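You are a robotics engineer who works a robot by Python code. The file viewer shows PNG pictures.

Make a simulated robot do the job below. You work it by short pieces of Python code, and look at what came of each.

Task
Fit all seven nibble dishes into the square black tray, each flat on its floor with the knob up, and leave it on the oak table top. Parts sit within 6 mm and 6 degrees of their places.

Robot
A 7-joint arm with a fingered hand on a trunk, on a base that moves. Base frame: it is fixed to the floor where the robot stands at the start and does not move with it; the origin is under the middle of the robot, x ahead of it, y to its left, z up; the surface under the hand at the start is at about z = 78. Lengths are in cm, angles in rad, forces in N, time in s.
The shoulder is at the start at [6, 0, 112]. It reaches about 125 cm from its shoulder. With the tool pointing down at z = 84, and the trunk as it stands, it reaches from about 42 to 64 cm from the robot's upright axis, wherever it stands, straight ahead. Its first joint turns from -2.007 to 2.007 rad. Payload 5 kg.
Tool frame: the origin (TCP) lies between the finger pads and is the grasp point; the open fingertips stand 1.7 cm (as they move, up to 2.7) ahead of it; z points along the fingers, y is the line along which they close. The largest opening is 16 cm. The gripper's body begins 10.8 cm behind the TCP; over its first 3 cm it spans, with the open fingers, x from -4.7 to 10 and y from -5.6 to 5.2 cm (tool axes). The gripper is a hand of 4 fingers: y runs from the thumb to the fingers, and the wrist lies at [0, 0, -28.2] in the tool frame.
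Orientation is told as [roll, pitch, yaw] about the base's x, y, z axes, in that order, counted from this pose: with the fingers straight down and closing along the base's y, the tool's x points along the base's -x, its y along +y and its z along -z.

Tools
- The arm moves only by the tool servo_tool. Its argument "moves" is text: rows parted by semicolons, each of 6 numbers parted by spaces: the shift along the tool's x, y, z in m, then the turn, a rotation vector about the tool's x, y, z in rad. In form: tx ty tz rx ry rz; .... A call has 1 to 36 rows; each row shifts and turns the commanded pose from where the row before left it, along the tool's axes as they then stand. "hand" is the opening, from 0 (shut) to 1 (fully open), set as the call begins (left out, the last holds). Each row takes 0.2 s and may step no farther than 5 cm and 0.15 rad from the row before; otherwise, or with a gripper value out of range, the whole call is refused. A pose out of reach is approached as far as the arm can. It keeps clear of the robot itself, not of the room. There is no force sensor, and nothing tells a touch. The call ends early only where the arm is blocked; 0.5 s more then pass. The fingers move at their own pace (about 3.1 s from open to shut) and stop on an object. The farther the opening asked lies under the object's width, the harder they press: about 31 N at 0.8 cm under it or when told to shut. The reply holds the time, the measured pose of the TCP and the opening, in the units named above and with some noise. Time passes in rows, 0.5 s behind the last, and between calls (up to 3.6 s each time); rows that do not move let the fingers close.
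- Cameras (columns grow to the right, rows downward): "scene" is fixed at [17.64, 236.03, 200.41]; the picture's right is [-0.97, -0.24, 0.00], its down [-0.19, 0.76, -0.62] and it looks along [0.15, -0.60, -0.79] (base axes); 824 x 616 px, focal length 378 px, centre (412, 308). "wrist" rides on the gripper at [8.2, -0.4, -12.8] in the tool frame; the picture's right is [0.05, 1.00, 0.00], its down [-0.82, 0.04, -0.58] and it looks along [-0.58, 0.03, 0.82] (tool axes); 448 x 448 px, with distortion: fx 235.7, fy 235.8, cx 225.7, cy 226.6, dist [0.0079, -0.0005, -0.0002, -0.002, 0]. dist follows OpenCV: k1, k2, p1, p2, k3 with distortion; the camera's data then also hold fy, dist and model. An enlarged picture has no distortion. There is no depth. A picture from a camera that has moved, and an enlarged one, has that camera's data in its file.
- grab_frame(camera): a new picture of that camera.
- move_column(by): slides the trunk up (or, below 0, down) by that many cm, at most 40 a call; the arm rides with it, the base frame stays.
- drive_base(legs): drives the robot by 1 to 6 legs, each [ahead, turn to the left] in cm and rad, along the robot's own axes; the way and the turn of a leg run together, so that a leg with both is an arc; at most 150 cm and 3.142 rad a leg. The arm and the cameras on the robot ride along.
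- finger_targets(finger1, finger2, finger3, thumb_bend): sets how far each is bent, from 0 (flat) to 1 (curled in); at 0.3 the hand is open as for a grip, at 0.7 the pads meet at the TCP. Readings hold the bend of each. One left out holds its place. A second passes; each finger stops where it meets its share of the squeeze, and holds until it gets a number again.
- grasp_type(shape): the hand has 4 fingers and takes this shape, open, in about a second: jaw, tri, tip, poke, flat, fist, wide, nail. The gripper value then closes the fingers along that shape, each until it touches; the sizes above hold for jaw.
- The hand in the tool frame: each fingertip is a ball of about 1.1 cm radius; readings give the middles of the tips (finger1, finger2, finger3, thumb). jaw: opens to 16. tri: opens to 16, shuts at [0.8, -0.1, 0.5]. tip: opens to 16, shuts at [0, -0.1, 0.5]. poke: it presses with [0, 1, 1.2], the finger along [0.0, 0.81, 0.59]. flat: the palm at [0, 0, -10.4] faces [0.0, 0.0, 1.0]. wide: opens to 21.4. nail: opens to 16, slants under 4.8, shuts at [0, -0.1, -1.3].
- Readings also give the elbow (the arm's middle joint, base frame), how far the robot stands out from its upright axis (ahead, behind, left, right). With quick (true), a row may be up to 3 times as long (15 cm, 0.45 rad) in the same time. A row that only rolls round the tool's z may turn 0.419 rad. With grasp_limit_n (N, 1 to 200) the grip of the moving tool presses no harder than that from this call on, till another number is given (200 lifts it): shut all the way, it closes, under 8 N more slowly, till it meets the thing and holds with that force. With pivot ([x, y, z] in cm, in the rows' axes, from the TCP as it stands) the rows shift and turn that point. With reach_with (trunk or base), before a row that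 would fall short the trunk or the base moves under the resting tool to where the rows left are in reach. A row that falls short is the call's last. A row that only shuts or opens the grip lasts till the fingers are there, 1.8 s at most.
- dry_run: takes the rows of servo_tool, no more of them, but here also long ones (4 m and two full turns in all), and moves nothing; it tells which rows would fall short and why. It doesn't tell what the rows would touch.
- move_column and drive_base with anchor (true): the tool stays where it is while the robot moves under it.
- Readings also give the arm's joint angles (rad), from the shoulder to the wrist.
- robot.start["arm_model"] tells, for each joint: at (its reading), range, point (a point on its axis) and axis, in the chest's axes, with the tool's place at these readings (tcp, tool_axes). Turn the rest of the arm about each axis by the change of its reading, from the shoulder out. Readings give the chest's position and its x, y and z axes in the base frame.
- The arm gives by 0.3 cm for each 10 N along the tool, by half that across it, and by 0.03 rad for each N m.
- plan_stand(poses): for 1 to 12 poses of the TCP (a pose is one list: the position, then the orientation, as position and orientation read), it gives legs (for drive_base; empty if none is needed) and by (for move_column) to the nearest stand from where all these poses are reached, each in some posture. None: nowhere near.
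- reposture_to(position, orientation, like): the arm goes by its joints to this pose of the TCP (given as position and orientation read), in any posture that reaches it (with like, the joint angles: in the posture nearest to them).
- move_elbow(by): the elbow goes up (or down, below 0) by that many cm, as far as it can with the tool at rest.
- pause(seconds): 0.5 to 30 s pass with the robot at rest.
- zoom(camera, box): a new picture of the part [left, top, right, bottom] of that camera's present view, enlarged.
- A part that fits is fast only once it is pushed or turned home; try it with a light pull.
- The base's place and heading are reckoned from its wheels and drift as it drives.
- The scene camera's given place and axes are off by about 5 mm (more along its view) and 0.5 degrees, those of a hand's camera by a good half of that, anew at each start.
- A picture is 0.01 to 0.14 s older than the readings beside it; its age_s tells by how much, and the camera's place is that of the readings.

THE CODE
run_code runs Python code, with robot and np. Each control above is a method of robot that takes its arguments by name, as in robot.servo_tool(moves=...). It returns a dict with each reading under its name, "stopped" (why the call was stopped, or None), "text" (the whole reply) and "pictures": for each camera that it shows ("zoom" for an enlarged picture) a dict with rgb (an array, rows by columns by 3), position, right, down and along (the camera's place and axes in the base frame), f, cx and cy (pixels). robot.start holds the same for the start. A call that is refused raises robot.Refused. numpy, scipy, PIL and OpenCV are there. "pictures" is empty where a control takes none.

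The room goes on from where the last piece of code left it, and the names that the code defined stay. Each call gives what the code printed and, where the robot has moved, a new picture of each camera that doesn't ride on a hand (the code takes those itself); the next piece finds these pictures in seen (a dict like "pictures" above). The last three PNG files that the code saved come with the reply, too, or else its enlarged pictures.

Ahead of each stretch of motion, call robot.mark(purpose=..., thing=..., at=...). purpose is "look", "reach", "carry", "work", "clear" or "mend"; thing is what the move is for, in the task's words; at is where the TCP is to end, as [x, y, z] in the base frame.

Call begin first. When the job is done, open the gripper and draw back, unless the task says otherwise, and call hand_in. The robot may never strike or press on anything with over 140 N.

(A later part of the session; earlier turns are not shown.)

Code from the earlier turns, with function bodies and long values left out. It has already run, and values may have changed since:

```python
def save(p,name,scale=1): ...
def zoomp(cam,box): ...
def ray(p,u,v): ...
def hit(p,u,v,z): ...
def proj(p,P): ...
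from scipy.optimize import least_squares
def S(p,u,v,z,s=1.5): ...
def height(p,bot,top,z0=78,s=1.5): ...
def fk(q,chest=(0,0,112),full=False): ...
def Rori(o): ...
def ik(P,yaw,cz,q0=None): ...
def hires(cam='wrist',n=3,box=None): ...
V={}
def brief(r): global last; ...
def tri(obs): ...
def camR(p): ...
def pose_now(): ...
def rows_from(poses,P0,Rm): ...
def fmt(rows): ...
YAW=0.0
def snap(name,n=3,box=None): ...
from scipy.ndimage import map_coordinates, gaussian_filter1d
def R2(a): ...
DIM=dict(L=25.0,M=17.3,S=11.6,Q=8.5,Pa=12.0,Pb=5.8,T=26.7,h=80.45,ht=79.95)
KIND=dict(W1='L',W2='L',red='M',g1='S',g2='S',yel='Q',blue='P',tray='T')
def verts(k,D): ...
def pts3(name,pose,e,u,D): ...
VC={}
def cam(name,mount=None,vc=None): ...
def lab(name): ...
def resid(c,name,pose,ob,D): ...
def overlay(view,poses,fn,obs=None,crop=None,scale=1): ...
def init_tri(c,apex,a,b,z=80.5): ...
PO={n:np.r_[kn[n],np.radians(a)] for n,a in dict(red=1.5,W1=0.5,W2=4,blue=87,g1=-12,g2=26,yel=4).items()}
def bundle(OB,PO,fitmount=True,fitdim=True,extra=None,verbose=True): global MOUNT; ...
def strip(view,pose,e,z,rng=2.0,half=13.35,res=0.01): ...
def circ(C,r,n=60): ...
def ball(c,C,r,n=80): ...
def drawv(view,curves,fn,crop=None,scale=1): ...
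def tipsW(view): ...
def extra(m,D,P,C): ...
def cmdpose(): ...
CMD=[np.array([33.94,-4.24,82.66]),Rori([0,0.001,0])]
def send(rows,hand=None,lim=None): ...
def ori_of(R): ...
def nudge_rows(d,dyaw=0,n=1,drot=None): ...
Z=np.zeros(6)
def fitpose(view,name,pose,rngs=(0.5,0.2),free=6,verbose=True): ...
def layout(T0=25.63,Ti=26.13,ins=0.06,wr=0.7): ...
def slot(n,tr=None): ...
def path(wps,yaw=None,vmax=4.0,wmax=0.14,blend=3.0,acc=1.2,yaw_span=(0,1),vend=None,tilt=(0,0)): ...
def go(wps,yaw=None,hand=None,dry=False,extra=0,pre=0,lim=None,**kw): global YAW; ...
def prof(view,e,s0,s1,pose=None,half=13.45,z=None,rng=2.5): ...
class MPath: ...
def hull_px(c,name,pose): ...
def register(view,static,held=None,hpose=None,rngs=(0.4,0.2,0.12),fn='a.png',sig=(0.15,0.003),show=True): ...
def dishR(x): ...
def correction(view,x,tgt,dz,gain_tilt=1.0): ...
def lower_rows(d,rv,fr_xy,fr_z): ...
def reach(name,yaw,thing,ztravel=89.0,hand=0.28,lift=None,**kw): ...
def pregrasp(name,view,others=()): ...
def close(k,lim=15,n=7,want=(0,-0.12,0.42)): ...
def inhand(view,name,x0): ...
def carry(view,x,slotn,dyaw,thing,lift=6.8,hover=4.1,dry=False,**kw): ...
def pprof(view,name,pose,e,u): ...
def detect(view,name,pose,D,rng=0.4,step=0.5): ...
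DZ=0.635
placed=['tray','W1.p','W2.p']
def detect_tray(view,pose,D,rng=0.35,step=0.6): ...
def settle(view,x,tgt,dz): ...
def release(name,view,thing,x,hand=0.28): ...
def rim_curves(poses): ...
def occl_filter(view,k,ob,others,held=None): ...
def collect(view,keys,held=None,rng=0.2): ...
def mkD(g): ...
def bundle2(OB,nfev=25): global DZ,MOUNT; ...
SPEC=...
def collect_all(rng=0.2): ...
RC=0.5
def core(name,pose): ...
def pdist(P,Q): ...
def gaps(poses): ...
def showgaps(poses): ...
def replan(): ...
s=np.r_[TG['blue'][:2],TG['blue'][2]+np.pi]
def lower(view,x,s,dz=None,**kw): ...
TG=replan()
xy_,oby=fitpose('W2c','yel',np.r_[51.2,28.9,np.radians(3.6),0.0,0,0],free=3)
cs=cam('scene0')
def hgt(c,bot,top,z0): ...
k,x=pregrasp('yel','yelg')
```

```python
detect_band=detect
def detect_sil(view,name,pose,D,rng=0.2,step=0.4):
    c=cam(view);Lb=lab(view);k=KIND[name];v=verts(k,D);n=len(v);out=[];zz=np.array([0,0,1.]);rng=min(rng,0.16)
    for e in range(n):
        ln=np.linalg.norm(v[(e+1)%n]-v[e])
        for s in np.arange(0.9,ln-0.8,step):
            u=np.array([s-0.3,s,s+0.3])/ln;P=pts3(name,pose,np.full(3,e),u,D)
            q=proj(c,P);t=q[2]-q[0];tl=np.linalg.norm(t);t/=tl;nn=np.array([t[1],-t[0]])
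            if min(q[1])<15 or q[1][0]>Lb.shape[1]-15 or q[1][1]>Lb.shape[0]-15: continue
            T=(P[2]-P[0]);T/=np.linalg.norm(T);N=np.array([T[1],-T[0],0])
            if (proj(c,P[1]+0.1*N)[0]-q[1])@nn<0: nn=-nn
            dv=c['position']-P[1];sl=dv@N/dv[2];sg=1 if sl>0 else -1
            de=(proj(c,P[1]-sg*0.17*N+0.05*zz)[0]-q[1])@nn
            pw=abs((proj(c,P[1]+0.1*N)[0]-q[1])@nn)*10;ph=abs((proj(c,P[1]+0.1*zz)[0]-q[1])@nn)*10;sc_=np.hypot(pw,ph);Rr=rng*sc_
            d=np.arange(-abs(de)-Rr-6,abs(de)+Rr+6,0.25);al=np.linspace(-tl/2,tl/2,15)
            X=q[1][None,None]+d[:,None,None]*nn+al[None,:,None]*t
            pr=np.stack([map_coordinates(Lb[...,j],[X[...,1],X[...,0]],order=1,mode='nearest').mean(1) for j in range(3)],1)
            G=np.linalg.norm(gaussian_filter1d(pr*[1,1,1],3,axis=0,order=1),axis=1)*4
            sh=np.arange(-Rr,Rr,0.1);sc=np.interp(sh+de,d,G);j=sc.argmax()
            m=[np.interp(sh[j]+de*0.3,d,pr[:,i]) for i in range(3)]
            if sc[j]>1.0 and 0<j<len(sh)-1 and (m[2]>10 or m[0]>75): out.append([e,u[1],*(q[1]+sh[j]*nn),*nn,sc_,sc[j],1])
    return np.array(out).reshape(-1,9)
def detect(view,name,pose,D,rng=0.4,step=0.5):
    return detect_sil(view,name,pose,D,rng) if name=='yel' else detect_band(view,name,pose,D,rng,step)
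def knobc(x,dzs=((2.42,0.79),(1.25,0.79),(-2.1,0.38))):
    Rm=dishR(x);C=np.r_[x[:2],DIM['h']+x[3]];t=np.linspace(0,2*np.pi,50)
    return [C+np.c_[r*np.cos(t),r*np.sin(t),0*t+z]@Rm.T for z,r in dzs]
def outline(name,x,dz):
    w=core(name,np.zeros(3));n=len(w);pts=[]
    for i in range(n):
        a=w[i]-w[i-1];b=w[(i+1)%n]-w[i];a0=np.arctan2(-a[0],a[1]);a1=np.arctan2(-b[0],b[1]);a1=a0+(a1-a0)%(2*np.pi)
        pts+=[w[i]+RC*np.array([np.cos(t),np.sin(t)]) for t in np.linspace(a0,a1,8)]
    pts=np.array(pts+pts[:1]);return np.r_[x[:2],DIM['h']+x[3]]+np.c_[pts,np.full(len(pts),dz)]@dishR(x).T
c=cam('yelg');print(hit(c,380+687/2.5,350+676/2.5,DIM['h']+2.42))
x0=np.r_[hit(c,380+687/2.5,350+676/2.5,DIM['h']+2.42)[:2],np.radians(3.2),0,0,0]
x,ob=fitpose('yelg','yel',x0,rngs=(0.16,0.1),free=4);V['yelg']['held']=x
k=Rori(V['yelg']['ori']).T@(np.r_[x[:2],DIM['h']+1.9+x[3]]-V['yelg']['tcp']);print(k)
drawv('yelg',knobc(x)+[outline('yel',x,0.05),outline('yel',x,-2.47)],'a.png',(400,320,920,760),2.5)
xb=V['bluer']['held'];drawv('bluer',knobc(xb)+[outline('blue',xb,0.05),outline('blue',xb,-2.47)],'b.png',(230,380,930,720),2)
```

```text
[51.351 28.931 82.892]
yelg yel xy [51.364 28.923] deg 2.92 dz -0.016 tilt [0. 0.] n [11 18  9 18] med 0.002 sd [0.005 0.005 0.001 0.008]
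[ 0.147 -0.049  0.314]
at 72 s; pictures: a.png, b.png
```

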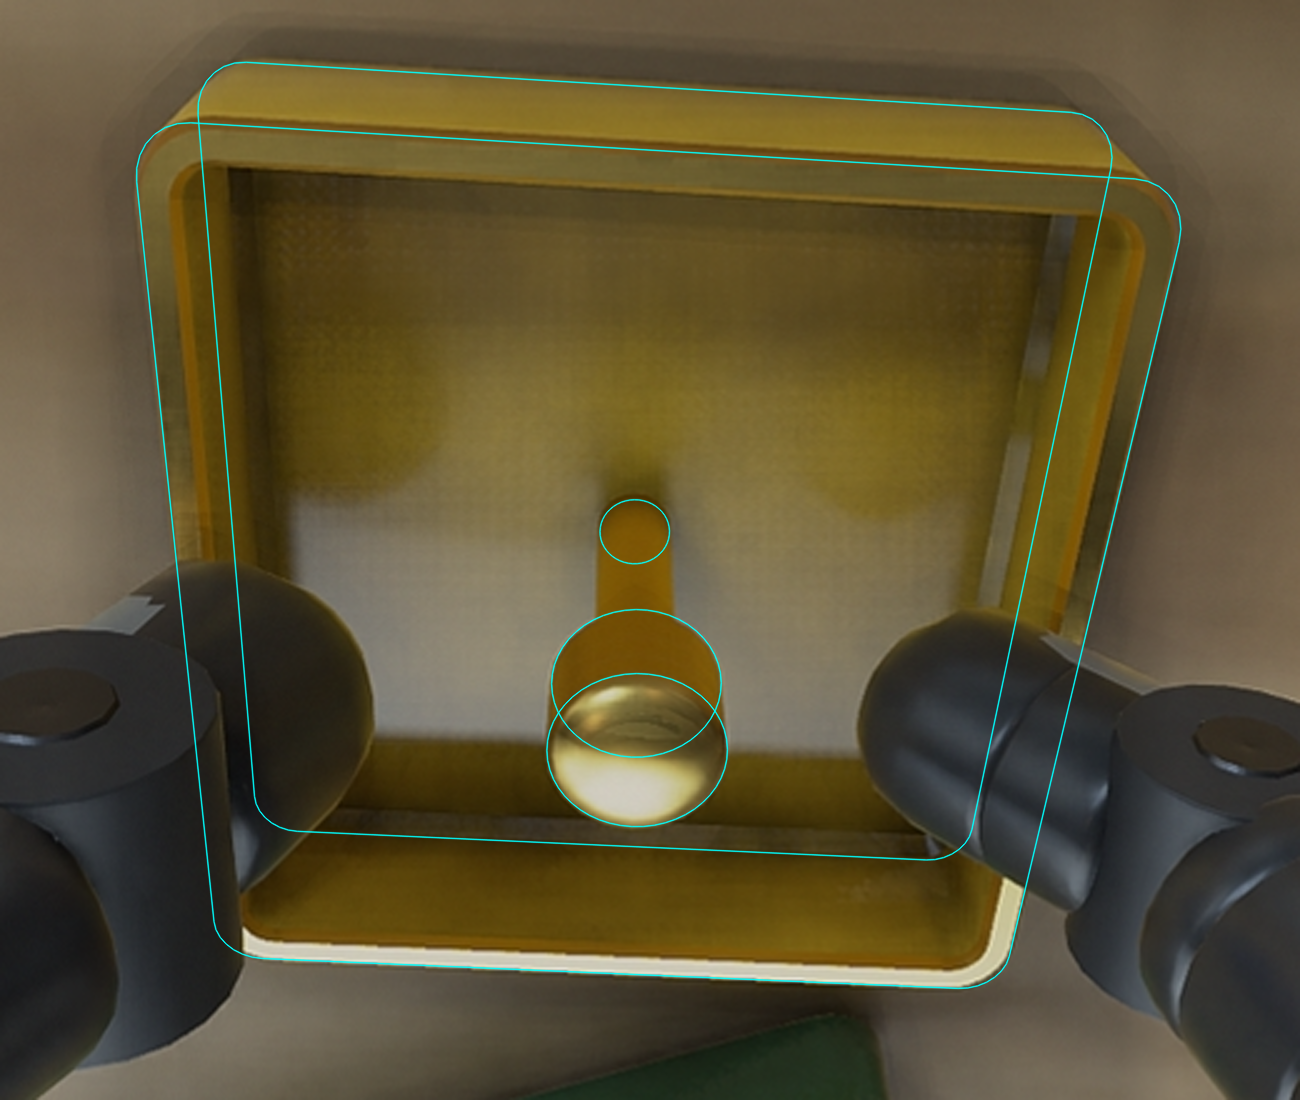

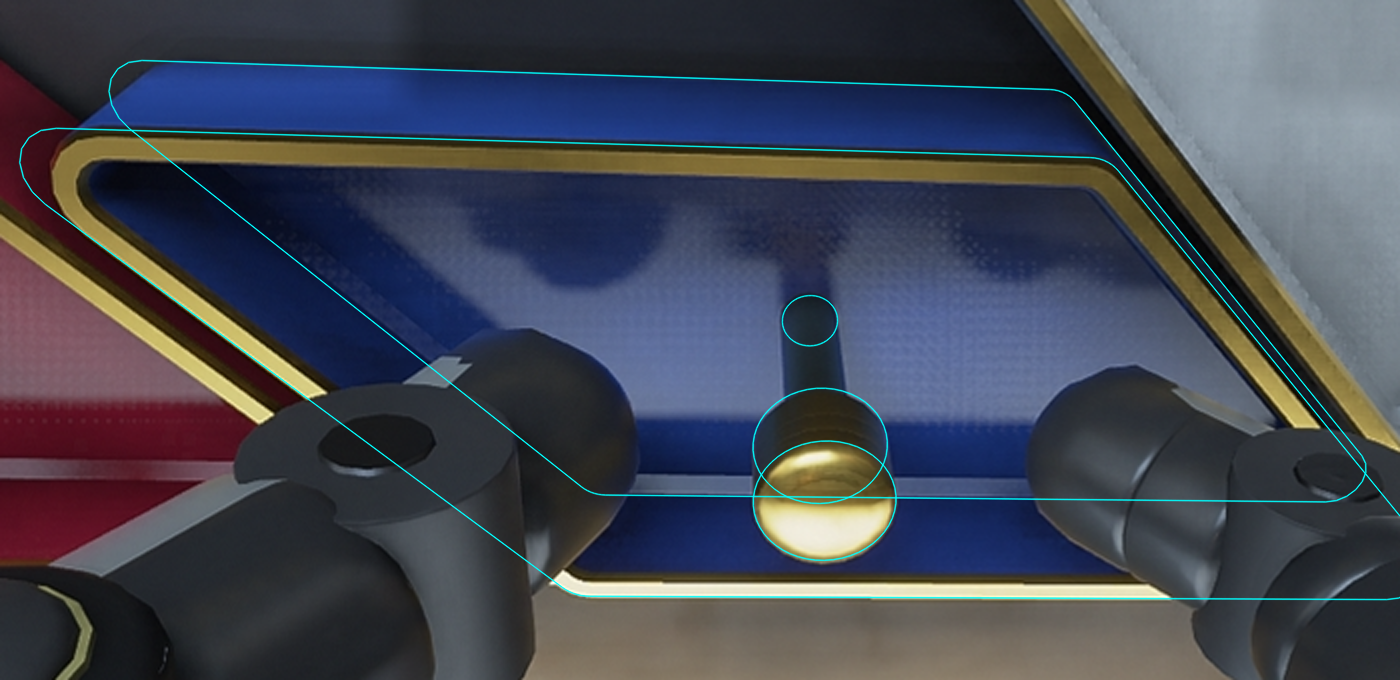

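```python
fitpose0=fitpose
def fitpose(view,name,pose,rngs=(0.5,0.2),free=6,verbose=True):
    if name!='yel' or rngs[0]<0.35: return fitpose0(view,name,pose,rngs,free,verbose)
    best=None;c=cam(view);pose=np.r_[pose,np.zeros(6-len(pose))]
    for dx in (-.2,0,.2):
        for dy in (-.2,0,.2):
            x,ob=fitpose0(view,name,pose+[dx,dy,0,0,0,0],(0.16,0.16),free,False)
            if len(ob)<6: continue
            r=resid(c,name,x,ob,DIM);sc=sum(np.sqrt((np.minimum(ob[:,7],6)*(np.abs(r)<0.02))[ob[:,0]==e].sum()) for e in range(4))
            if best is None or sc>best[0]:best=(sc,x)
    return fitpose0(view,name,best[1],(0.1,),free,verbose)
r=close(k,lim=13,n=6,want=(0,-0.2,0.47))
x,ob=inhand('yelc','yel',x)
drawv('yelc',knobc(x)+[outline('yel',x,0.05),outline('yel',x,-2.47)],'a.png',(400,320,920,760),2)
```

```text
shift [-0.155  0.143  0.156]
{'stopped': None, 'time_s': 74.0, 'position': [51.24, 29.35, 82.86], 'orientation': [0.002, 0.004, 0.058], 'width': 1.19, 'fingertips': [[2.94, 12.36, -1.36], [0.04, 1.48, 0.75], [-2.97, 12.43, -1.41], [-0.02, -1.99, 0.39]], 'joint angles': [-0.365, 0.688, 0.155, 1.909, -0.176, 0.559, -0.995], 'robot x, y, heading': [-10.14, 0.01, 0.001], 'chest position': [-9.77, 0.08, 112.14]}
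cmd [51.189 29.192 82.906] [0.    0.    0.056] err [ 0.051  0.158 -0.046]
yelc yel xy [51.334 29.118] deg 2.86 dz -0.102 tilt [ 0.198 -0.136] n [10 18 10 15] med 0.001 sd [0.006 0.006 0.002 0.012 0.002 0.005]
knob head in tool frame [-0.077 -0.234  0.589]
at 74 s; pictures: scene, a.png
```

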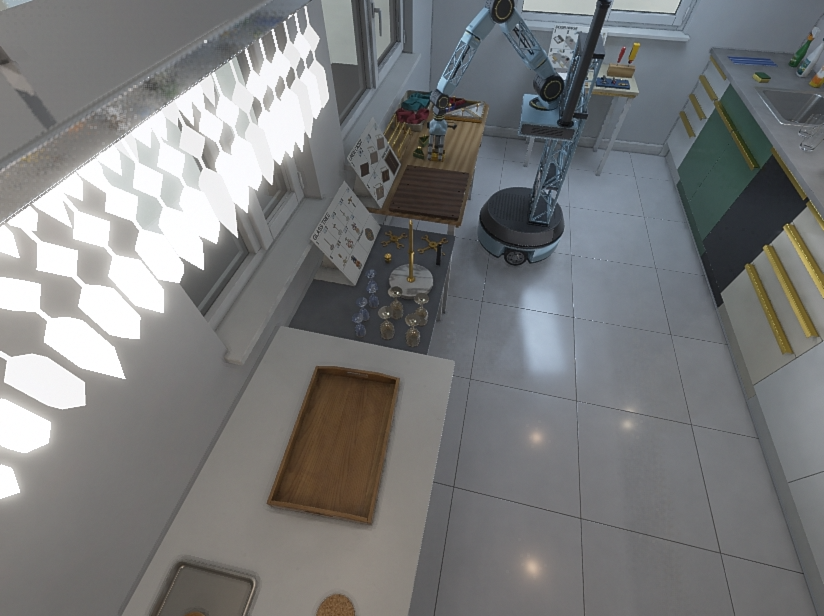

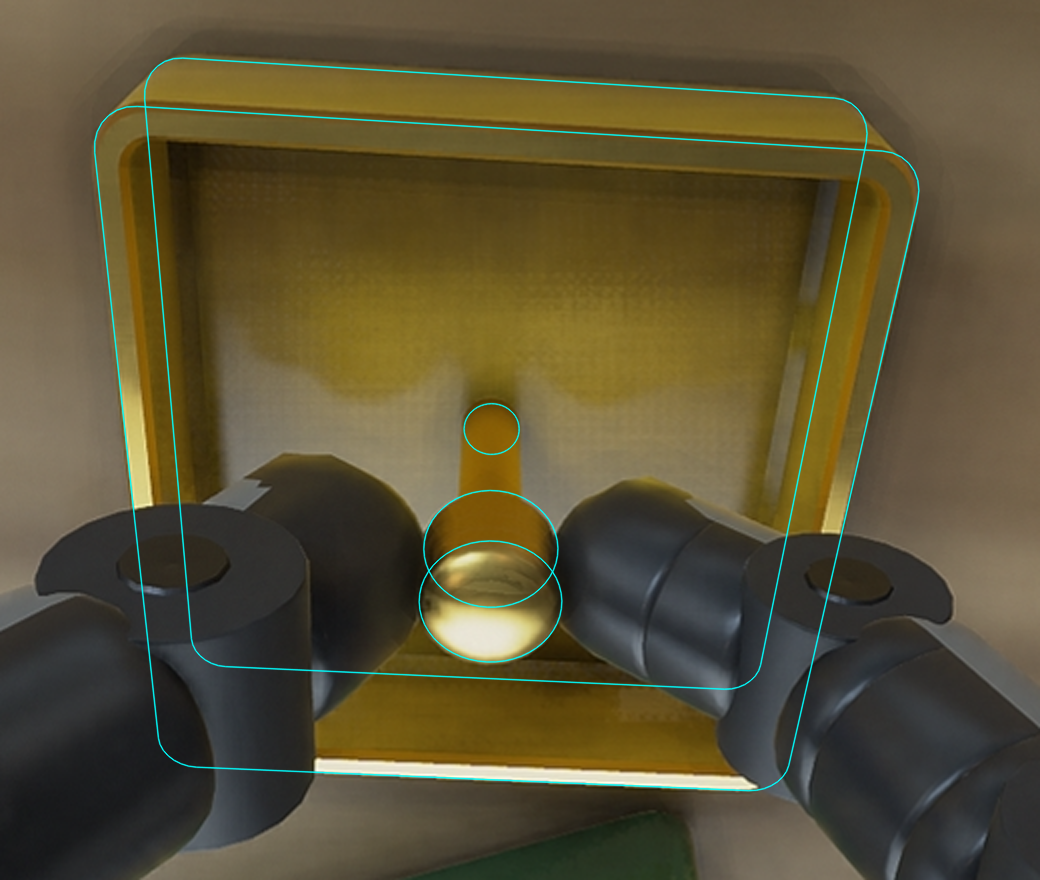

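```python
def carry(view,x,name,dyaw,thing,sym=1,lift=6.8,hover=4.0,dry=False,roll=0.04,**kw):
    s=TG[name];P=CMD[0].copy();p=V[view]
    per=2*np.pi/sym;d=s[2]-x[2];d+=per*np.round((dyaw-d)/per)
    off=R2(d)@(p['tcp'][:2]-x[:2]);tgt=np.r_[s[:2]+off,P[2]+hover]
    print('turn',np.degrees(d),'to',tgt)
    if not dry: robot.mark(purpose='carry',thing=thing,at=[round(float(tgt[0]),1),round(float(tgt[1]),1),83.4])
    go([P+[0,0,lift],np.r_[tgt[:2],P[2]+lift],tgt],yaw=YAW+d,vmax=4.0,acc=0.7,vend=0.4,blend=[(3,3),(4,2.4)],yaw_span=(6.0,-3.0),extra=1,dry=dry,wmax=0.135,tilt=(roll,0),**kw)
    return np.r_[s[:2],x[2]+d]
def predict(v0,v1):
    x=V[v0]['held'];R0_=Rori(V[v0]['ori']);R1=Rori(V[v1]['ori']);t0=V[v0]['tcp']+VC[v0][:3];t1=V[v1]['tcp']
    C=t1+R1@R0_.T@(np.r_[x[:2],DIM['h']+x[3]]-t0);Rm=R1@R0_.T@dishR(x);n=Rm[:,2]
    a=np.arctan2(Rm[1,0],Rm[0,0])
    return np.r_[C[:2],a,C[2]-DIM['h'],-n[0]/n[2],-n[1]/n[2]]
s=carry('yelc',x,'yel',-0.8,'yellow nibble dish',sym=4)
p=snap('yelt');x0=predict('yelc','yelt');x0[4:]*=0.3
x=register('yelt',placed,'yel',x0,sig=(0.1,0.0015));print(s[:2],np.degrees(s[2]))
drawv('yelt',knobc(x)+[outline('yel',x,0.05),outline('yel',x,-2.47)],'b.png',(400,320,920,760),2)
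```

```text
turn -47.8936340095091 to [ 44.19  -38.448  86.906]
{'stopped': None, 'time_s': 79.7, 'position': [44.04, -38.46, 86.82], 'orientation': [0.036, -0.001, -0.782], 'width': 1.1, 'fingertips': [[2.99, 9.36, 0.55], [0.01, 1.36, 0.55], [-3.03, 9.32, 0.5], [0.03, -1.88, 0.45]], 'joint angles': [0.667, 0.602, -0.031, 1.943, 0.096, 0.597, -1.562], 'robot x, y, heading': [-10.14, 0.01, 0.001], 'chest position': [-9.85, -0.08, 111.85]}
cmd [ 44.19  -38.448  86.906] [ 0.04  0.   -0.78] err [-0.15  -0.012 -0.086]
yelt corr [-0.066  0.127 -0.017] [ 0.539 -1.043 -0.395] sd [0.012 0.013 0.014] [1.289 0.996 0.61 ]
   tray {1: (13, -0.016), 2: (17, -0.002)}
   W1.p {0: (11, 0.001), 1: (13, 0.021), 2: (31, -0.005)}
   W2.p {0: (23, -0.003), 2: (11, 0.014)}
   red.p {0: (9, 0.008), 2: (16, -0.005)}
   blue.p {0: (12, -0.008), 1: (2, 0.017), 3: (6, -0.016)}
yelt yel xy [ 43.955 -38.542] deg -45.57 dz 3.950 tilt [ 0.479 -0.195] n [10 18 10 13] med 0.007 sd [0.007 0.007 0.003 0.013 0.005 0.005]
[ 44.08  -38.674] -45.03343120219464
at 80 s; pictures: scene, a.png, b.png
```

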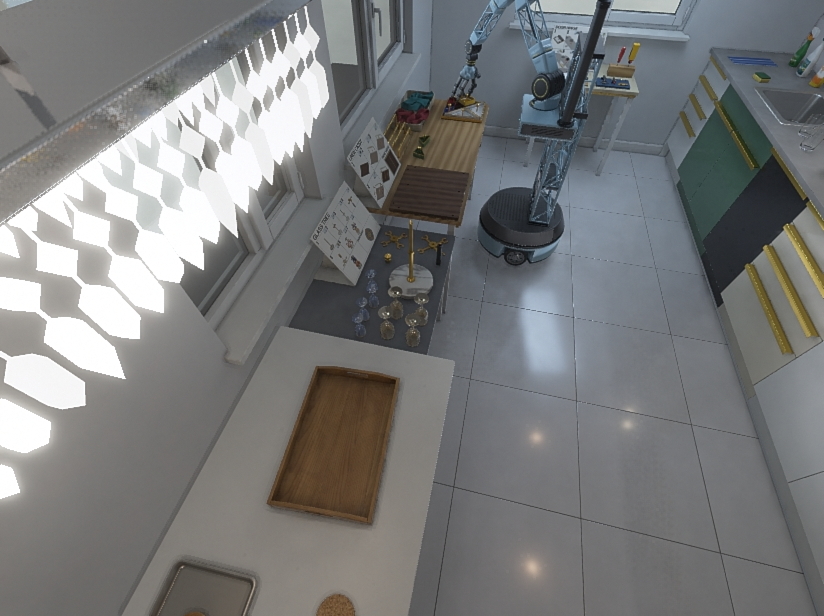

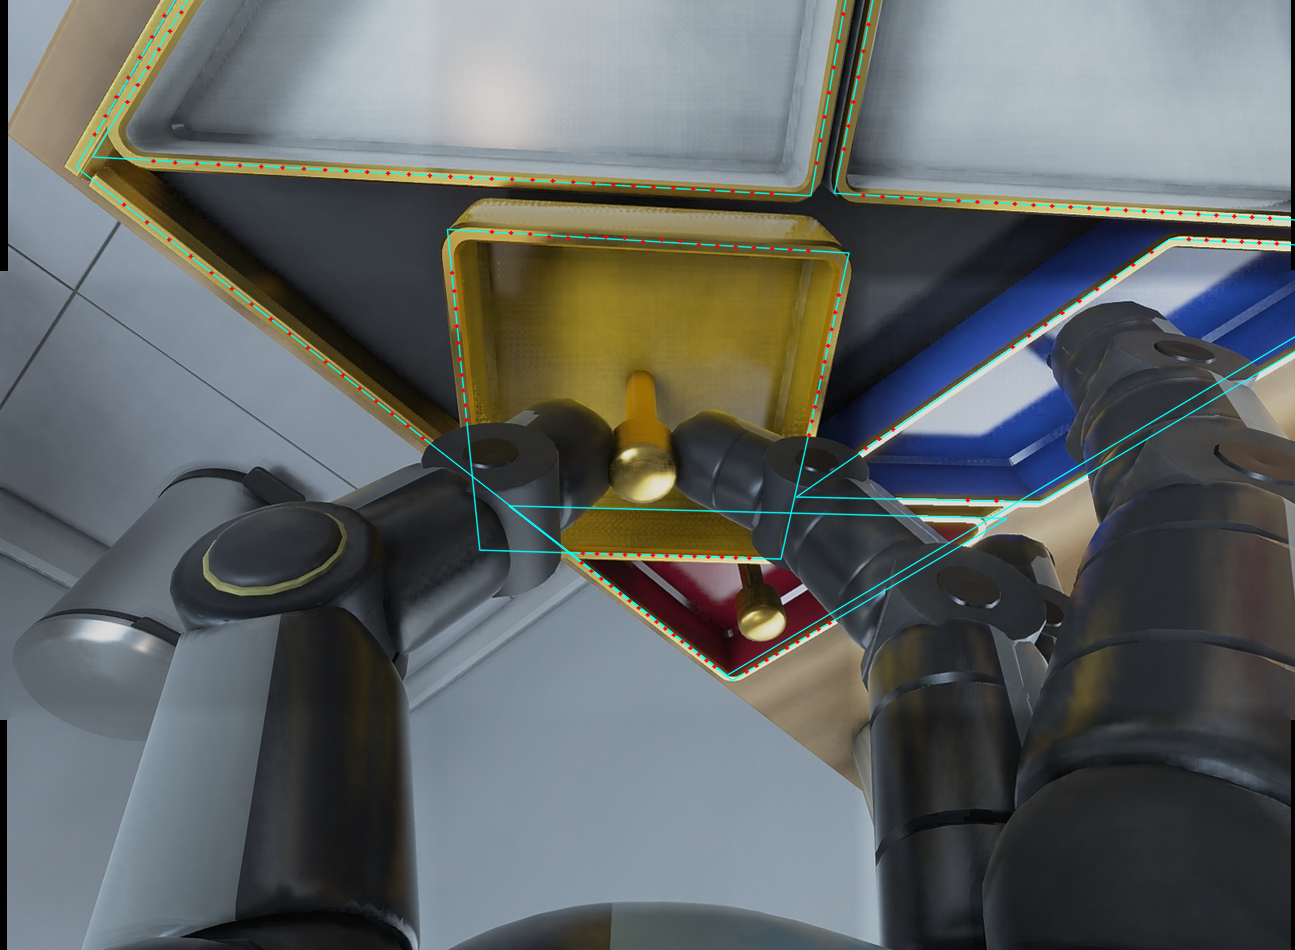

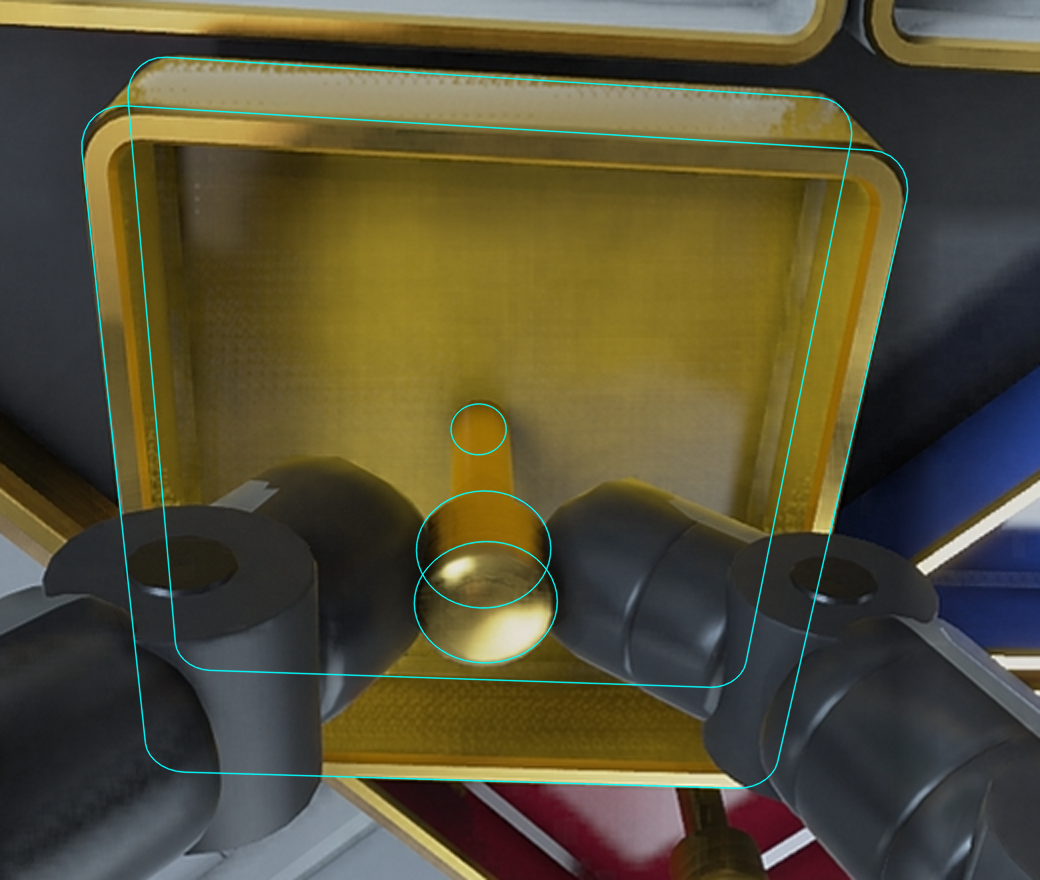

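```python
s=np.r_[s[:2],s[2]]
r=lower('yelt',x,s,dz=DZ+0.25)
p=snap('yeld');x=register('yeld',placed,'yel',predict('yelt','yeld'),sig=(0.1,0.0015));print(s[:2],np.degrees(s[2]))
showgaps({**{k:PO[k] for k in placed[1:]},'yel':x})
```

```text
d [ 0.144 -0.14  -3.101] [0.193 0.48  0.537]
{'stopped': None, 'time_s': 81.8, 'position': [44.5, -38.49, 83.85], 'orientation': [0.032, 0.012, -0.772], 'width': 1.04, 'fingertips': [[2.99, 9.36, 0.55], [-0.02, 1.41, 0.71], [-3.03, 9.32, 0.5], [0.03, -1.88, 0.45]], 'joint angles': [0.67, 0.658, -0.024, 1.929, 0.093, 0.565, -1.566], 'robot x, y, heading': [-10.14, 0.01, 0.001], 'chest position': [-9.86, -0.06, 111.85]}
cmd [ 44.334 -38.588  83.805] [ 0.037  0.008 -0.771] err [0.166 0.098 0.045]
yeld corr [ 0.026  0.147 -0.031] [ 0.621 -0.099  1.133] sd [0.011 0.011 0.015] [1.412 1.023 0.706]
   tray {2: (16, -0.009)}
   W1.p {0: (10, 0.0), 1: (10, 0.019), 2: (31, 0.008)}
   W2.p {0: (18, 0.003), 2: (10, 0.012)}
   red.p {0: (9, 0.014), 1: (14, 0.007), 2: (19, -0.008)}
   blue.p {0: (4, -0.022), 3: (1, -0.025)}
yeld yel xy [ 44.178 -38.839] deg -44.21 dz 0.487 tilt [ 4.201 -2.737] n [10 18 10 14] med 0.009 sd [0.006 0.009 0.003 0.018 0.005 0.005]
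[ 44.08  -38.674] -45.03343120219464
{'W1.p|-x': [0.05, 0.07], 'W1.p|W2.p': [0.27, 0.27], 'W1.p|yel': [0.46, 0.46], 'W2.p|+y': [0.01, 0.11], 'W2.p|blue.p': [0.26, 0.3], 'red.p|+x': [0.21, 0.23], 'red.p|-y': [0.14, 0.15], 'red.p|blue.p': [0.35, 0.38], 'red.p|yel': [0.08, 0.2], 'blue.p|+x': [0.08, 0.13], 'yel|-y': [0.39, 5.93]}
at 82 s; pictures: scene, a.png
```

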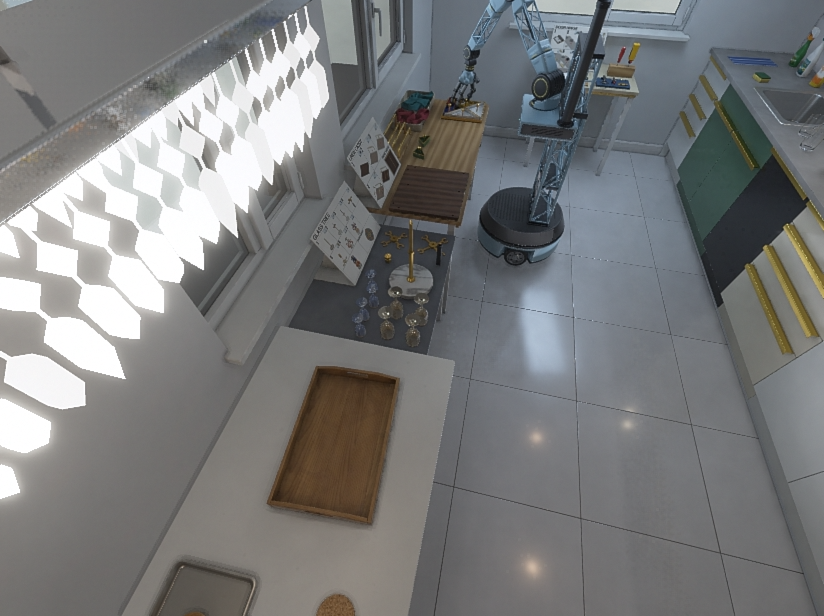

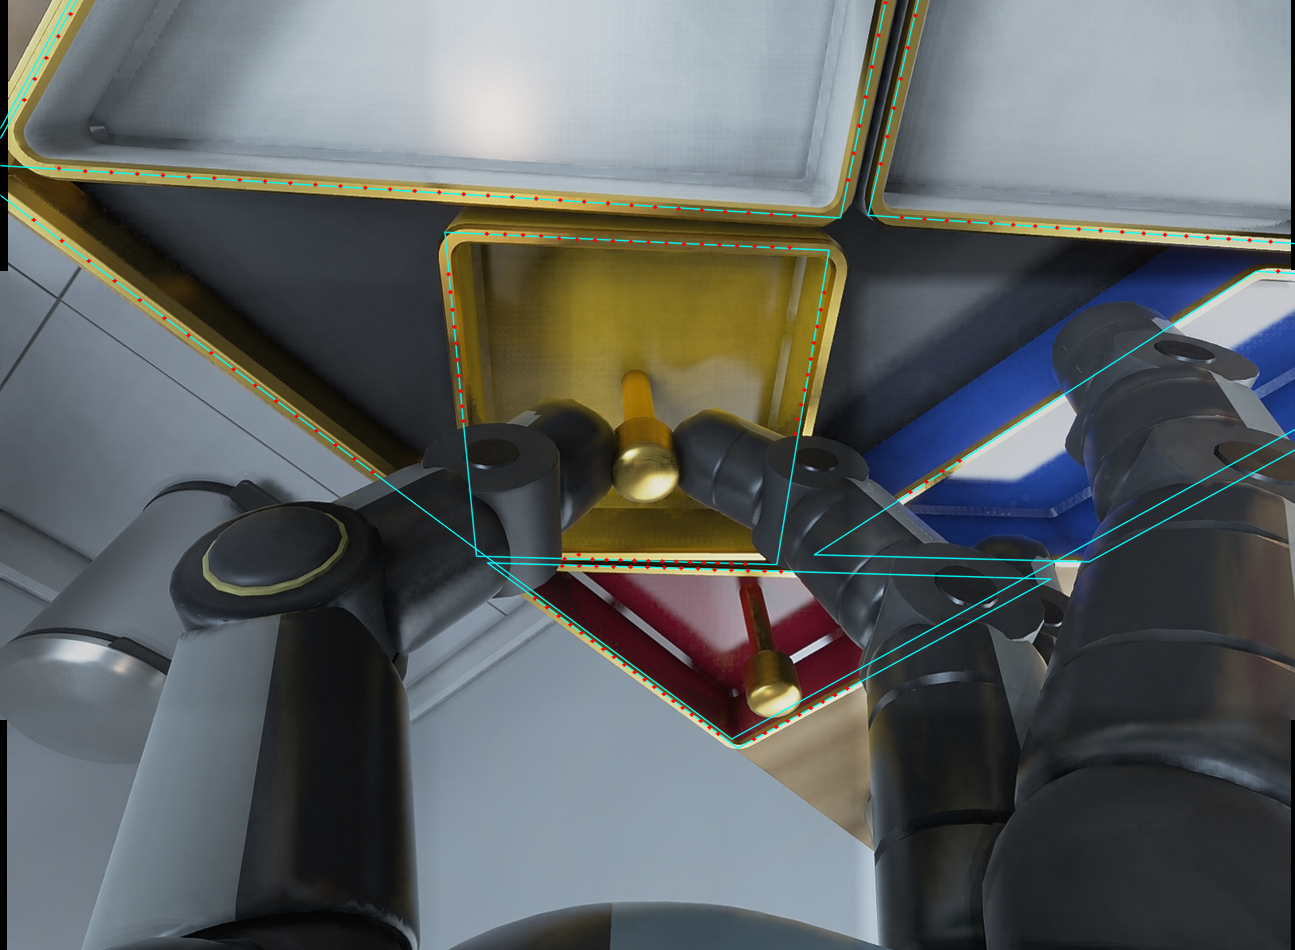

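```python
def predict_cam(v0,v1):
    x=V[v0]['held'];c0=cam(v0);c1=cam(v1);R0_=camR(c0);R1=camR(c1)
    C=c1['position']+R1@R0_.T@(np.r_[x[:2],DIM['h']+x[3]]-c0['position']);Rm=R1@R0_.T@dishR(x);n=Rm[:,2]
    return np.r_[C[:2],np.arctan2(Rm[1,0],Rm[0,0]),C[2]-DIM['h'],-n[0]/n[2],-n[1]/n[2]]
x0=predict_cam('yelt','yeld');print(x0)
x,ob=fitpose0('yeld','yel',x0,(0.1,0.08));V['yeld']['held']=x
showgaps({**{k:PO[k] for k in placed[1:]},'yel':x})
drawv('yeld',knobc(x)+[outline('yel',x,0.05),outline('yel',x,-2.47)],'b.png',(400,320,920,760),2.5)
```

```text
[ 44.177 -38.575  -0.787   0.834  -0.002   0.003]
yeld yel xy [ 44.166 -38.606] deg -45.01 dz 0.794 tilt [-1.678 -1.777] n [10 18 10 14] med 0.006 sd [0.006 0.006 0.002 0.012 0.004 0.004]
{'W1.p|-x': [0.05, 0.07], 'W1.p|W2.p': [0.27, 0.27], 'W1.p|yel': [0.34, 0.35], 'W2.p|+y': [0.01, 0.11], 'W2.p|blue.p': [0.26, 0.3], 'red.p|+x': [0.21, 0.23], 'red.p|-y': [0.14, 0.15], 'red.p|blue.p': [0.35, 0.38], 'red.p|yel': [0.3, 0.32], 'blue.p|+x': [0.08, 0.13]}
at 82 s; pictures: b.png
```

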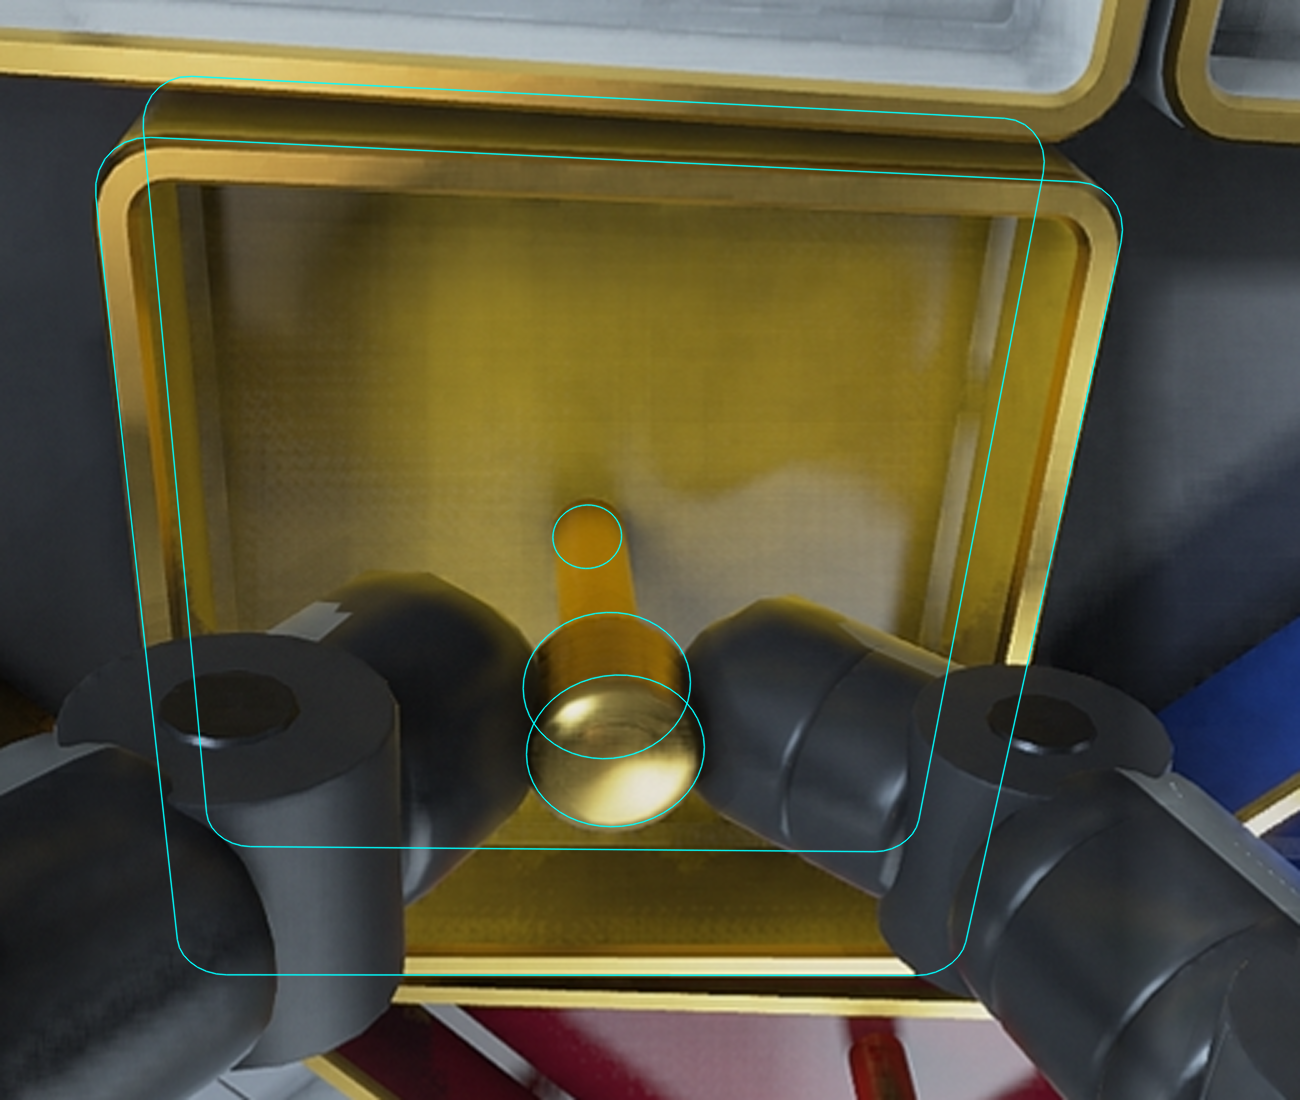

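```python
d,rv=correction('yeld',x,np.r_[44.09,-38.68,x[2]],DZ+0.0,gain_tilt=0.8);print(d,np.degrees(rv))
r=send(lower_rows(d,rv,[.4,.8,1],[.3,.7,1]))
P=CMD[0];robot.mark(purpose='clear',thing='yellow nibble dish',at=[round(float(P[0]),1),round(float(P[1]),1),88])
r=send([Z]*4,hand=0.28)
p=snap('yelr');register('yelr',placed,sig=(0.1,0.0015),show=False)
x,ob=fitpose0('yelr','yel',np.r_[44.09,-38.68,x[2],DZ,0,0],(0.16,0.1,0.08),free=3)
x6,ob=fitpose0('yelr','yel',x,(0.08,))
drawv('yelr',knobc(x)+[outline('yel',x,0.05),outline('yel',x,-2.47)],'b.png',(400,320,920,760),2.5)
```

```text
[-0.136 -0.137 -0.182] [ 1.42  -1.341 -0.   ]
{'stopped': None, 'time_s': 82.7, 'position': [44.24, -38.8, 83.47], 'orientation': [0.068, 0.013, -0.771], 'width': 1.04, 'fingertips': [[2.99, 9.36, 0.55], [-0.02, 1.41, 0.71], [-3.03, 9.32, 0.5], [-0.01, -1.92, 0.28]], 'joint angles': [0.716, 0.663, 0.01, 1.929, 0.119, 0.564, -1.607], 'robot x, y, heading': [-10.14, 0.01, 0.001], 'chest position': [-9.86, -0.09, 111.85]}
cmd [ 44.198 -38.726  83.623] [ 0.071  0.009 -0.77 ] err [ 0.042 -0.074 -0.153]
{'stopped': None, 'time_s': 84.9, 'position': [44.17, -38.63, 83.55], 'orientation': [0.068, 0.013, -0.771], 'width': 4.57, 'fingertips': [[2.93, 12.46, -1.52], [-0.05, 3.25, 0.67], [-2.97, 12.2, -1.14], [0.05, -3.43, 0.4]], 'joint angles': [0.716, 0.663, 0.01, 1.929, 0.119, 0.562, -1.607], 'robot x, y, heading': [-10.14, 0.01, 0.001], 'chest position': [-9.86, -0.07, 111.85]}
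cmd [ 44.198 -38.726  83.623] [ 0.071  0.009 -0.77 ] err [-0.028  0.096 -0.073]
yelr corr [0.058 0.061 0.028] [ 0.205 -0.321 -0.129] sd [0.011 0.011 0.014] [1.402 1.017 0.714]
   tray {2: (13, 0.002)}
   W1.p {0: (10, 0.005), 1: (8, 0.008), 2: (31, 0.0)}
   W2.p {0: (18, 0.007), 2: (10, 0.008)}
   red.p {0: (9, 0.015), 1: (19, 0.01), 2: (20, -0.005)}
   blue.p {0: (2, -0.019), 2: (1, 0.121), 3: (1, -0.032)}
yelr yel xy [ 44.072 -38.731] deg -44.61 dz 0.599 tilt [0. 0.] n [11 18  8 18] med 0.005 sd [0.004 0.004 0.001]
yelr yel xy [ 44.099 -38.731] deg -44.70 dz 0.550 tilt [ 0.086 -0.321] n [11 18  8 18] med 0.003 sd [0.007 0.005 0.002 0.013 0.003 0.003]
at 85 s; pictures: scene, b.png
```

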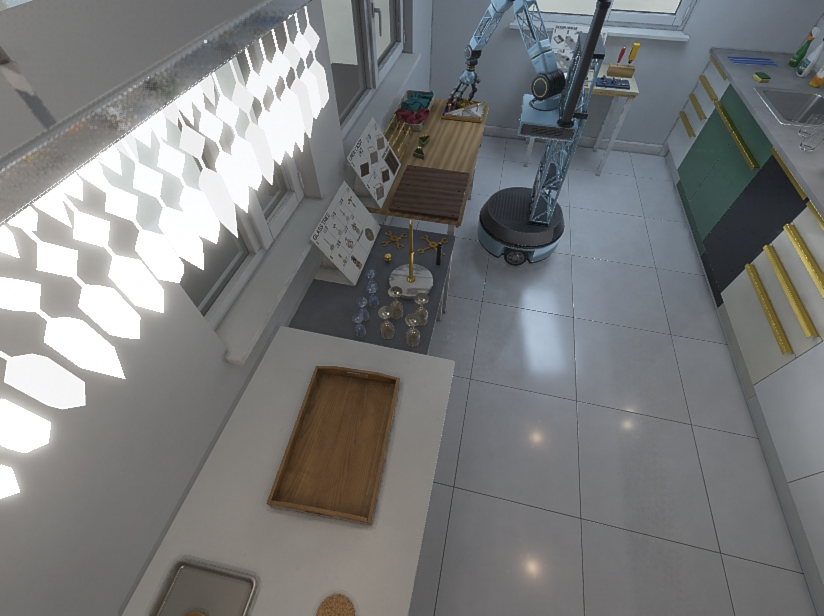

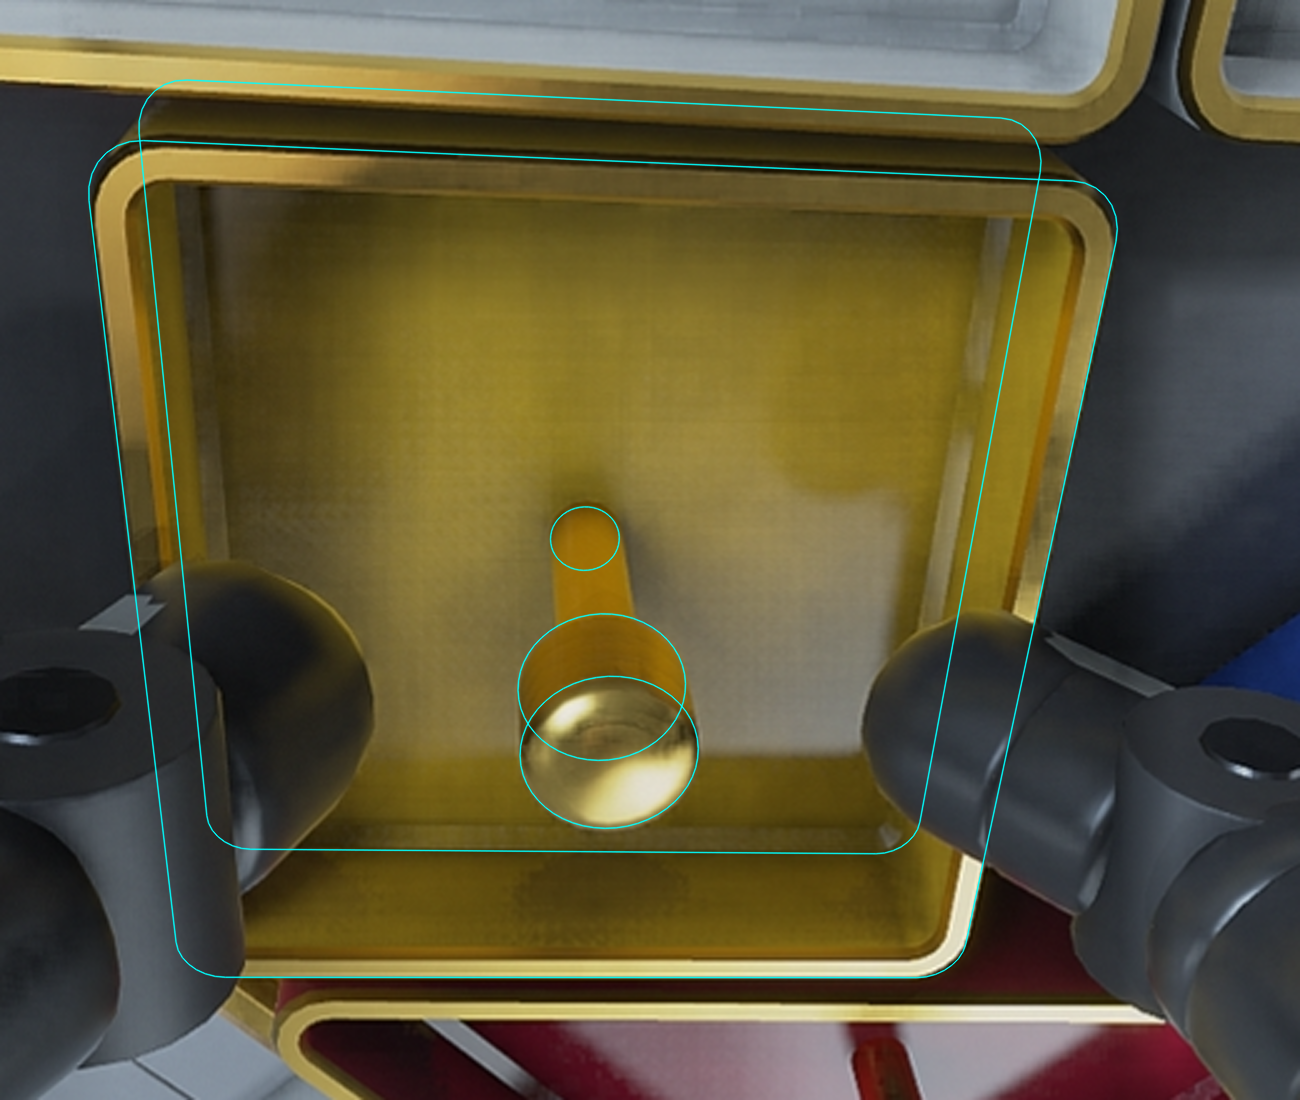

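```python
PO['yel.p']=np.r_[44.082,-38.728,np.radians(-44.65),DZ,0,0];placed.append('yel.p')
SPEC['yelr']=(placed[:],None);SPEC['yelt']=(placed[:5],'yel');SPEC['yelg']=(['g2'],None)
OB=collect_all(0.15);bundle2(OB)
TG=replan();print({k:(v[:2].round(2).tolist(),round(float(np.degrees(v[2])),1)) for k,v in TG.items()});print(PO['g1'],PO['g2'])
def fclear(K,yaw,knobs):
    Rt=Rori([0,0,yaw])[:2,:2];S_=np.array([K+Rt@[sx,y] for sx in (-3,3) for y in np.linspace(9,12.5,8)])
    return {n:round(float(np.linalg.norm(S_-k,axis=1).min()-1.9),1) for n,k in knobs.items() if np.linalg.norm(S_-k,axis=1).min()<5},S_[:,0].max().round(1)
kn={k:PO[k][:2] for k in placed[1:]}
for yw in (40,45,50): print('s2',yw,fclear(TG['g2'][:2],np.radians(yw),kn),ik(np.r_[TG['g2'][:2]+[10,0],84],np.radians(yw),112),fclear(PO['g2'][:2],np.radians(yw-63.6),{}))
kn['g2']=TG['g2'][:2]
for yw in (-90,-100,-110,-120,-154,-190,-200): print('s1',yw,fclear(TG['g1'][:2],np.radians(yw),kn))
P,Rm=CMD
ps=[(P+[0,0,6],Rm),(np.r_[PO['g2'][:2],89],Rori([0,0,np.radians(-18)])),(np.r_[PO['g2'][:2],82.8],Rori([0,0,np.radians(-18)])),(np.r_[PO['g2'][:2],89],Rori([0,0,np.radians(-18)])),(np.r_[TG['g2'][:2],89],Rori([0,0,np.radians(46)])),(np.r_[TG['g2'][:2],83.4],Rori([0.05,0,np.radians(46)]))]
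print(robot.dry_run(moves=fmt(rows_from(ps,P,Rm)))['text'])
```

```text
mount [0.021 0.022 0.102] [ 2.662 -2.038  0.439] sd [0.03  0.038 0.091]
{'T0': 25.814, 'dI': 0.251, 'T': 26.895, 'ht': 79.95, 'h': 80.489, 'DZ': 0.589} [0.071 0.012 0.03  0.097 0.097 0.03 ]
  off scene0 W1 {1: -0.03}
  off scene0 red {1: -0.041}
  off W1h W2 {1: -0.033}
  off bluet red.p {0: -0.059}
  off yelr blue.p {2: 0.111}
  off yelt blue.p {2: 0.132}
W1.p [ 35.326 -32.212] -0.06
W2.p [ 43.923 -23.537] -90.23
blue.p [ 53.917 -28.769] 90.18
red.p [ 52.749 -41.069] -45.08
tray [ 44.076 -32.294] -0.04
yel.p [ 44.074 -38.751] -44.72
{'W1|-x': [0.06, 0.07], 'W1|W2': [0.28, 0.28], 'W1|yel': [0.35, 0.35], 'W1|g2': [0.31, 0.31], 'W2|+y': [0.02, 0.1], 'W2|blue': [0.27, 0.3], 'W2|g1': [0.32, 0.35], 'red|+x': [0.22, 0.22], 'red|-y': [0.13, 0.14], 'red|blue': [0.38, 0.4], 'red|yel': [0.27, 0.32], 'blue|+x': [0.09, 0.13], 'blue|g1': [0.3, 0.34], 'yel|-y': [0.5, 6.09], 'yel|g2': [0.3, 0.3], 'yel|g1': [0.32, 0.35], 'g2|-y': [0.21, 0.21]}
{'W1': ([35.33, -32.21], -0.1), 'W2': ([43.92, -23.54], -90.2), 'red': ([52.75, -41.07], -45.1), 'blue': ([53.92, -28.77], 90.2), 'yel': ([44.07, -38.75], -44.7), 'g2': ([37.47, -43.05], 90.0), 'g1': ([48.36, -32.12], -180.0)}
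[62.203 14.38  -0.206] [62.308 29.029  0.461]
s2 40 ({'W1.p': 0.4}, np.float64(34.0)) (array([ 0.86 ,  0.63 ,  0.07 ,  1.986, -0.082,  0.529, -3.002]), np.float64(0.0005105243210919219)) ({}, np.float64(70.1))
s2 45 ({'W1.p': 1.3}, np.float64(33.2)) (array([ 0.93 ,  0.635,  0.157,  1.986, -0.183,  0.534, -3.002]), np.float64(0.0011534597360856153)) ({}, np.float64(69.1))
s2 50 ({'W1.p': 2.0}, np.float64(32.5)) (array([ 1.001,  0.643,  0.245,  1.986, -0.284,  0.545, -3.002]), np.float64(0.001827401760428804)) ({}, np.float64(68.2))
s1 -90 ({'blue.p': 1.6}, np.float64(60.9))
s1 -100 ({'blue.p': 2.4}, np.float64(61.2))
s1 -110 ({'red.p': 2.4}, np.float64(61.1))
s1 -120 ({'red.p': 0.8}, np.float64(60.7))
s1 -154 ({'red.p': 1.1}, np.float64(56.5))
s1 -190 ({'red.p': 1.1, 'yel.p': -0.2}, np.float64(49.8))
s1 -200 ({'red.p': 2.8, 'yel.p': -0.1, 'g2': 1.9}, np.float64(48.1))
every row is in reach
fingertips at the last pose, as now bent (base frame): [[26.4, -36.5, 85.5], [35.0, -40.7, 82.9], [30.8, -32.4, 85.2], [39.9, -45.4, 82.7]]
at 85 s; pictures: scene
```

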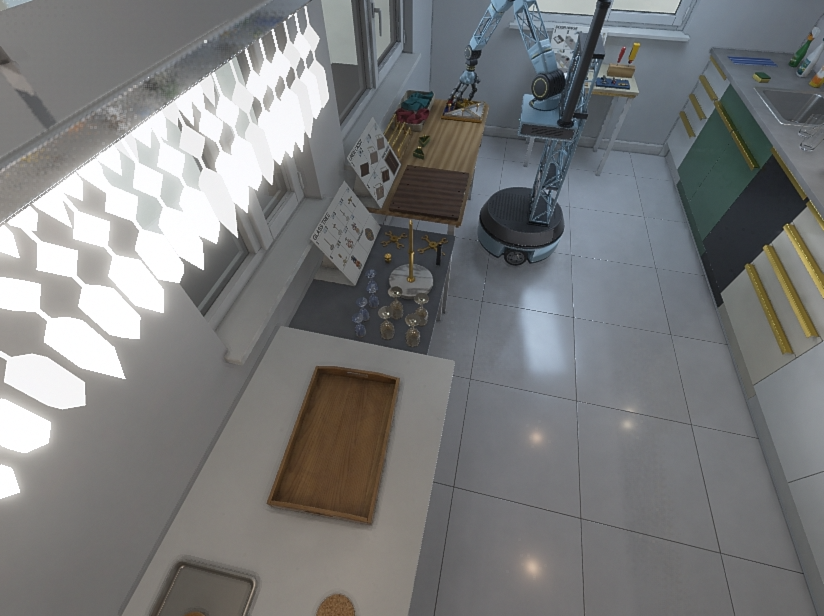

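```python
def pregrasp(name,view):
    p=snap(view);VC[view]=np.zeros(6)
    x,ob=fitpose(view,name,np.r_[PO[name][:3],0,0,0],free=4)
    Rt=Rori(p['ori']);k=Rt.T@(np.r_[x[:2],DIM['h']+1.9+x[3]]-p['tcp']);print('knob head in tool frame',k)
    V[view]['held']=x
    drawv(view,knobc(x)+[outline(name,x,0.05),outline(name,x,-2.47)],'a.png',(300,320,1000,800),2)
    return k,x
ZG=82.8
r=reach('g2',np.radians(-18.5),'green nibble dish')
k,x=pregrasp('g2','g2g')
```

```text
{'stopped': None, 'time_s': 90.1, 'position': [62.45, 29.19, 82.76], 'orientation': [0.001, 0.003, -0.328], 'width': 4.57, 'fingertips': [[2.93, 12.46, -1.52], [-0.05, 3.25, 0.67], [-3.03, 12.49, -1.55], [0.05, -3.43, 0.4]], 'joint angles': [-0.382, 0.815, 0.047, 1.62, -0.051, 0.71, -0.792], 'robot x, y, heading': [-10.14, 0.01, 0.001], 'chest position': [-9.86, -0.03, 112.01]}
cmd [62.34  29.124 82.8  ] [ 0.     0.    -0.323] err [ 0.11   0.066 -0.04 ]
g2g g2 xy [62.151 29.31 ] deg 26.62 dz -0.092 tilt [0. 0.] n [ 3 10 11] med 0.002 sd [0.014 0.011 0.002 0.024]
knob head in tool frame [0.32  0.017 0.464]
at 90 s; pictures: scene, a.png
```

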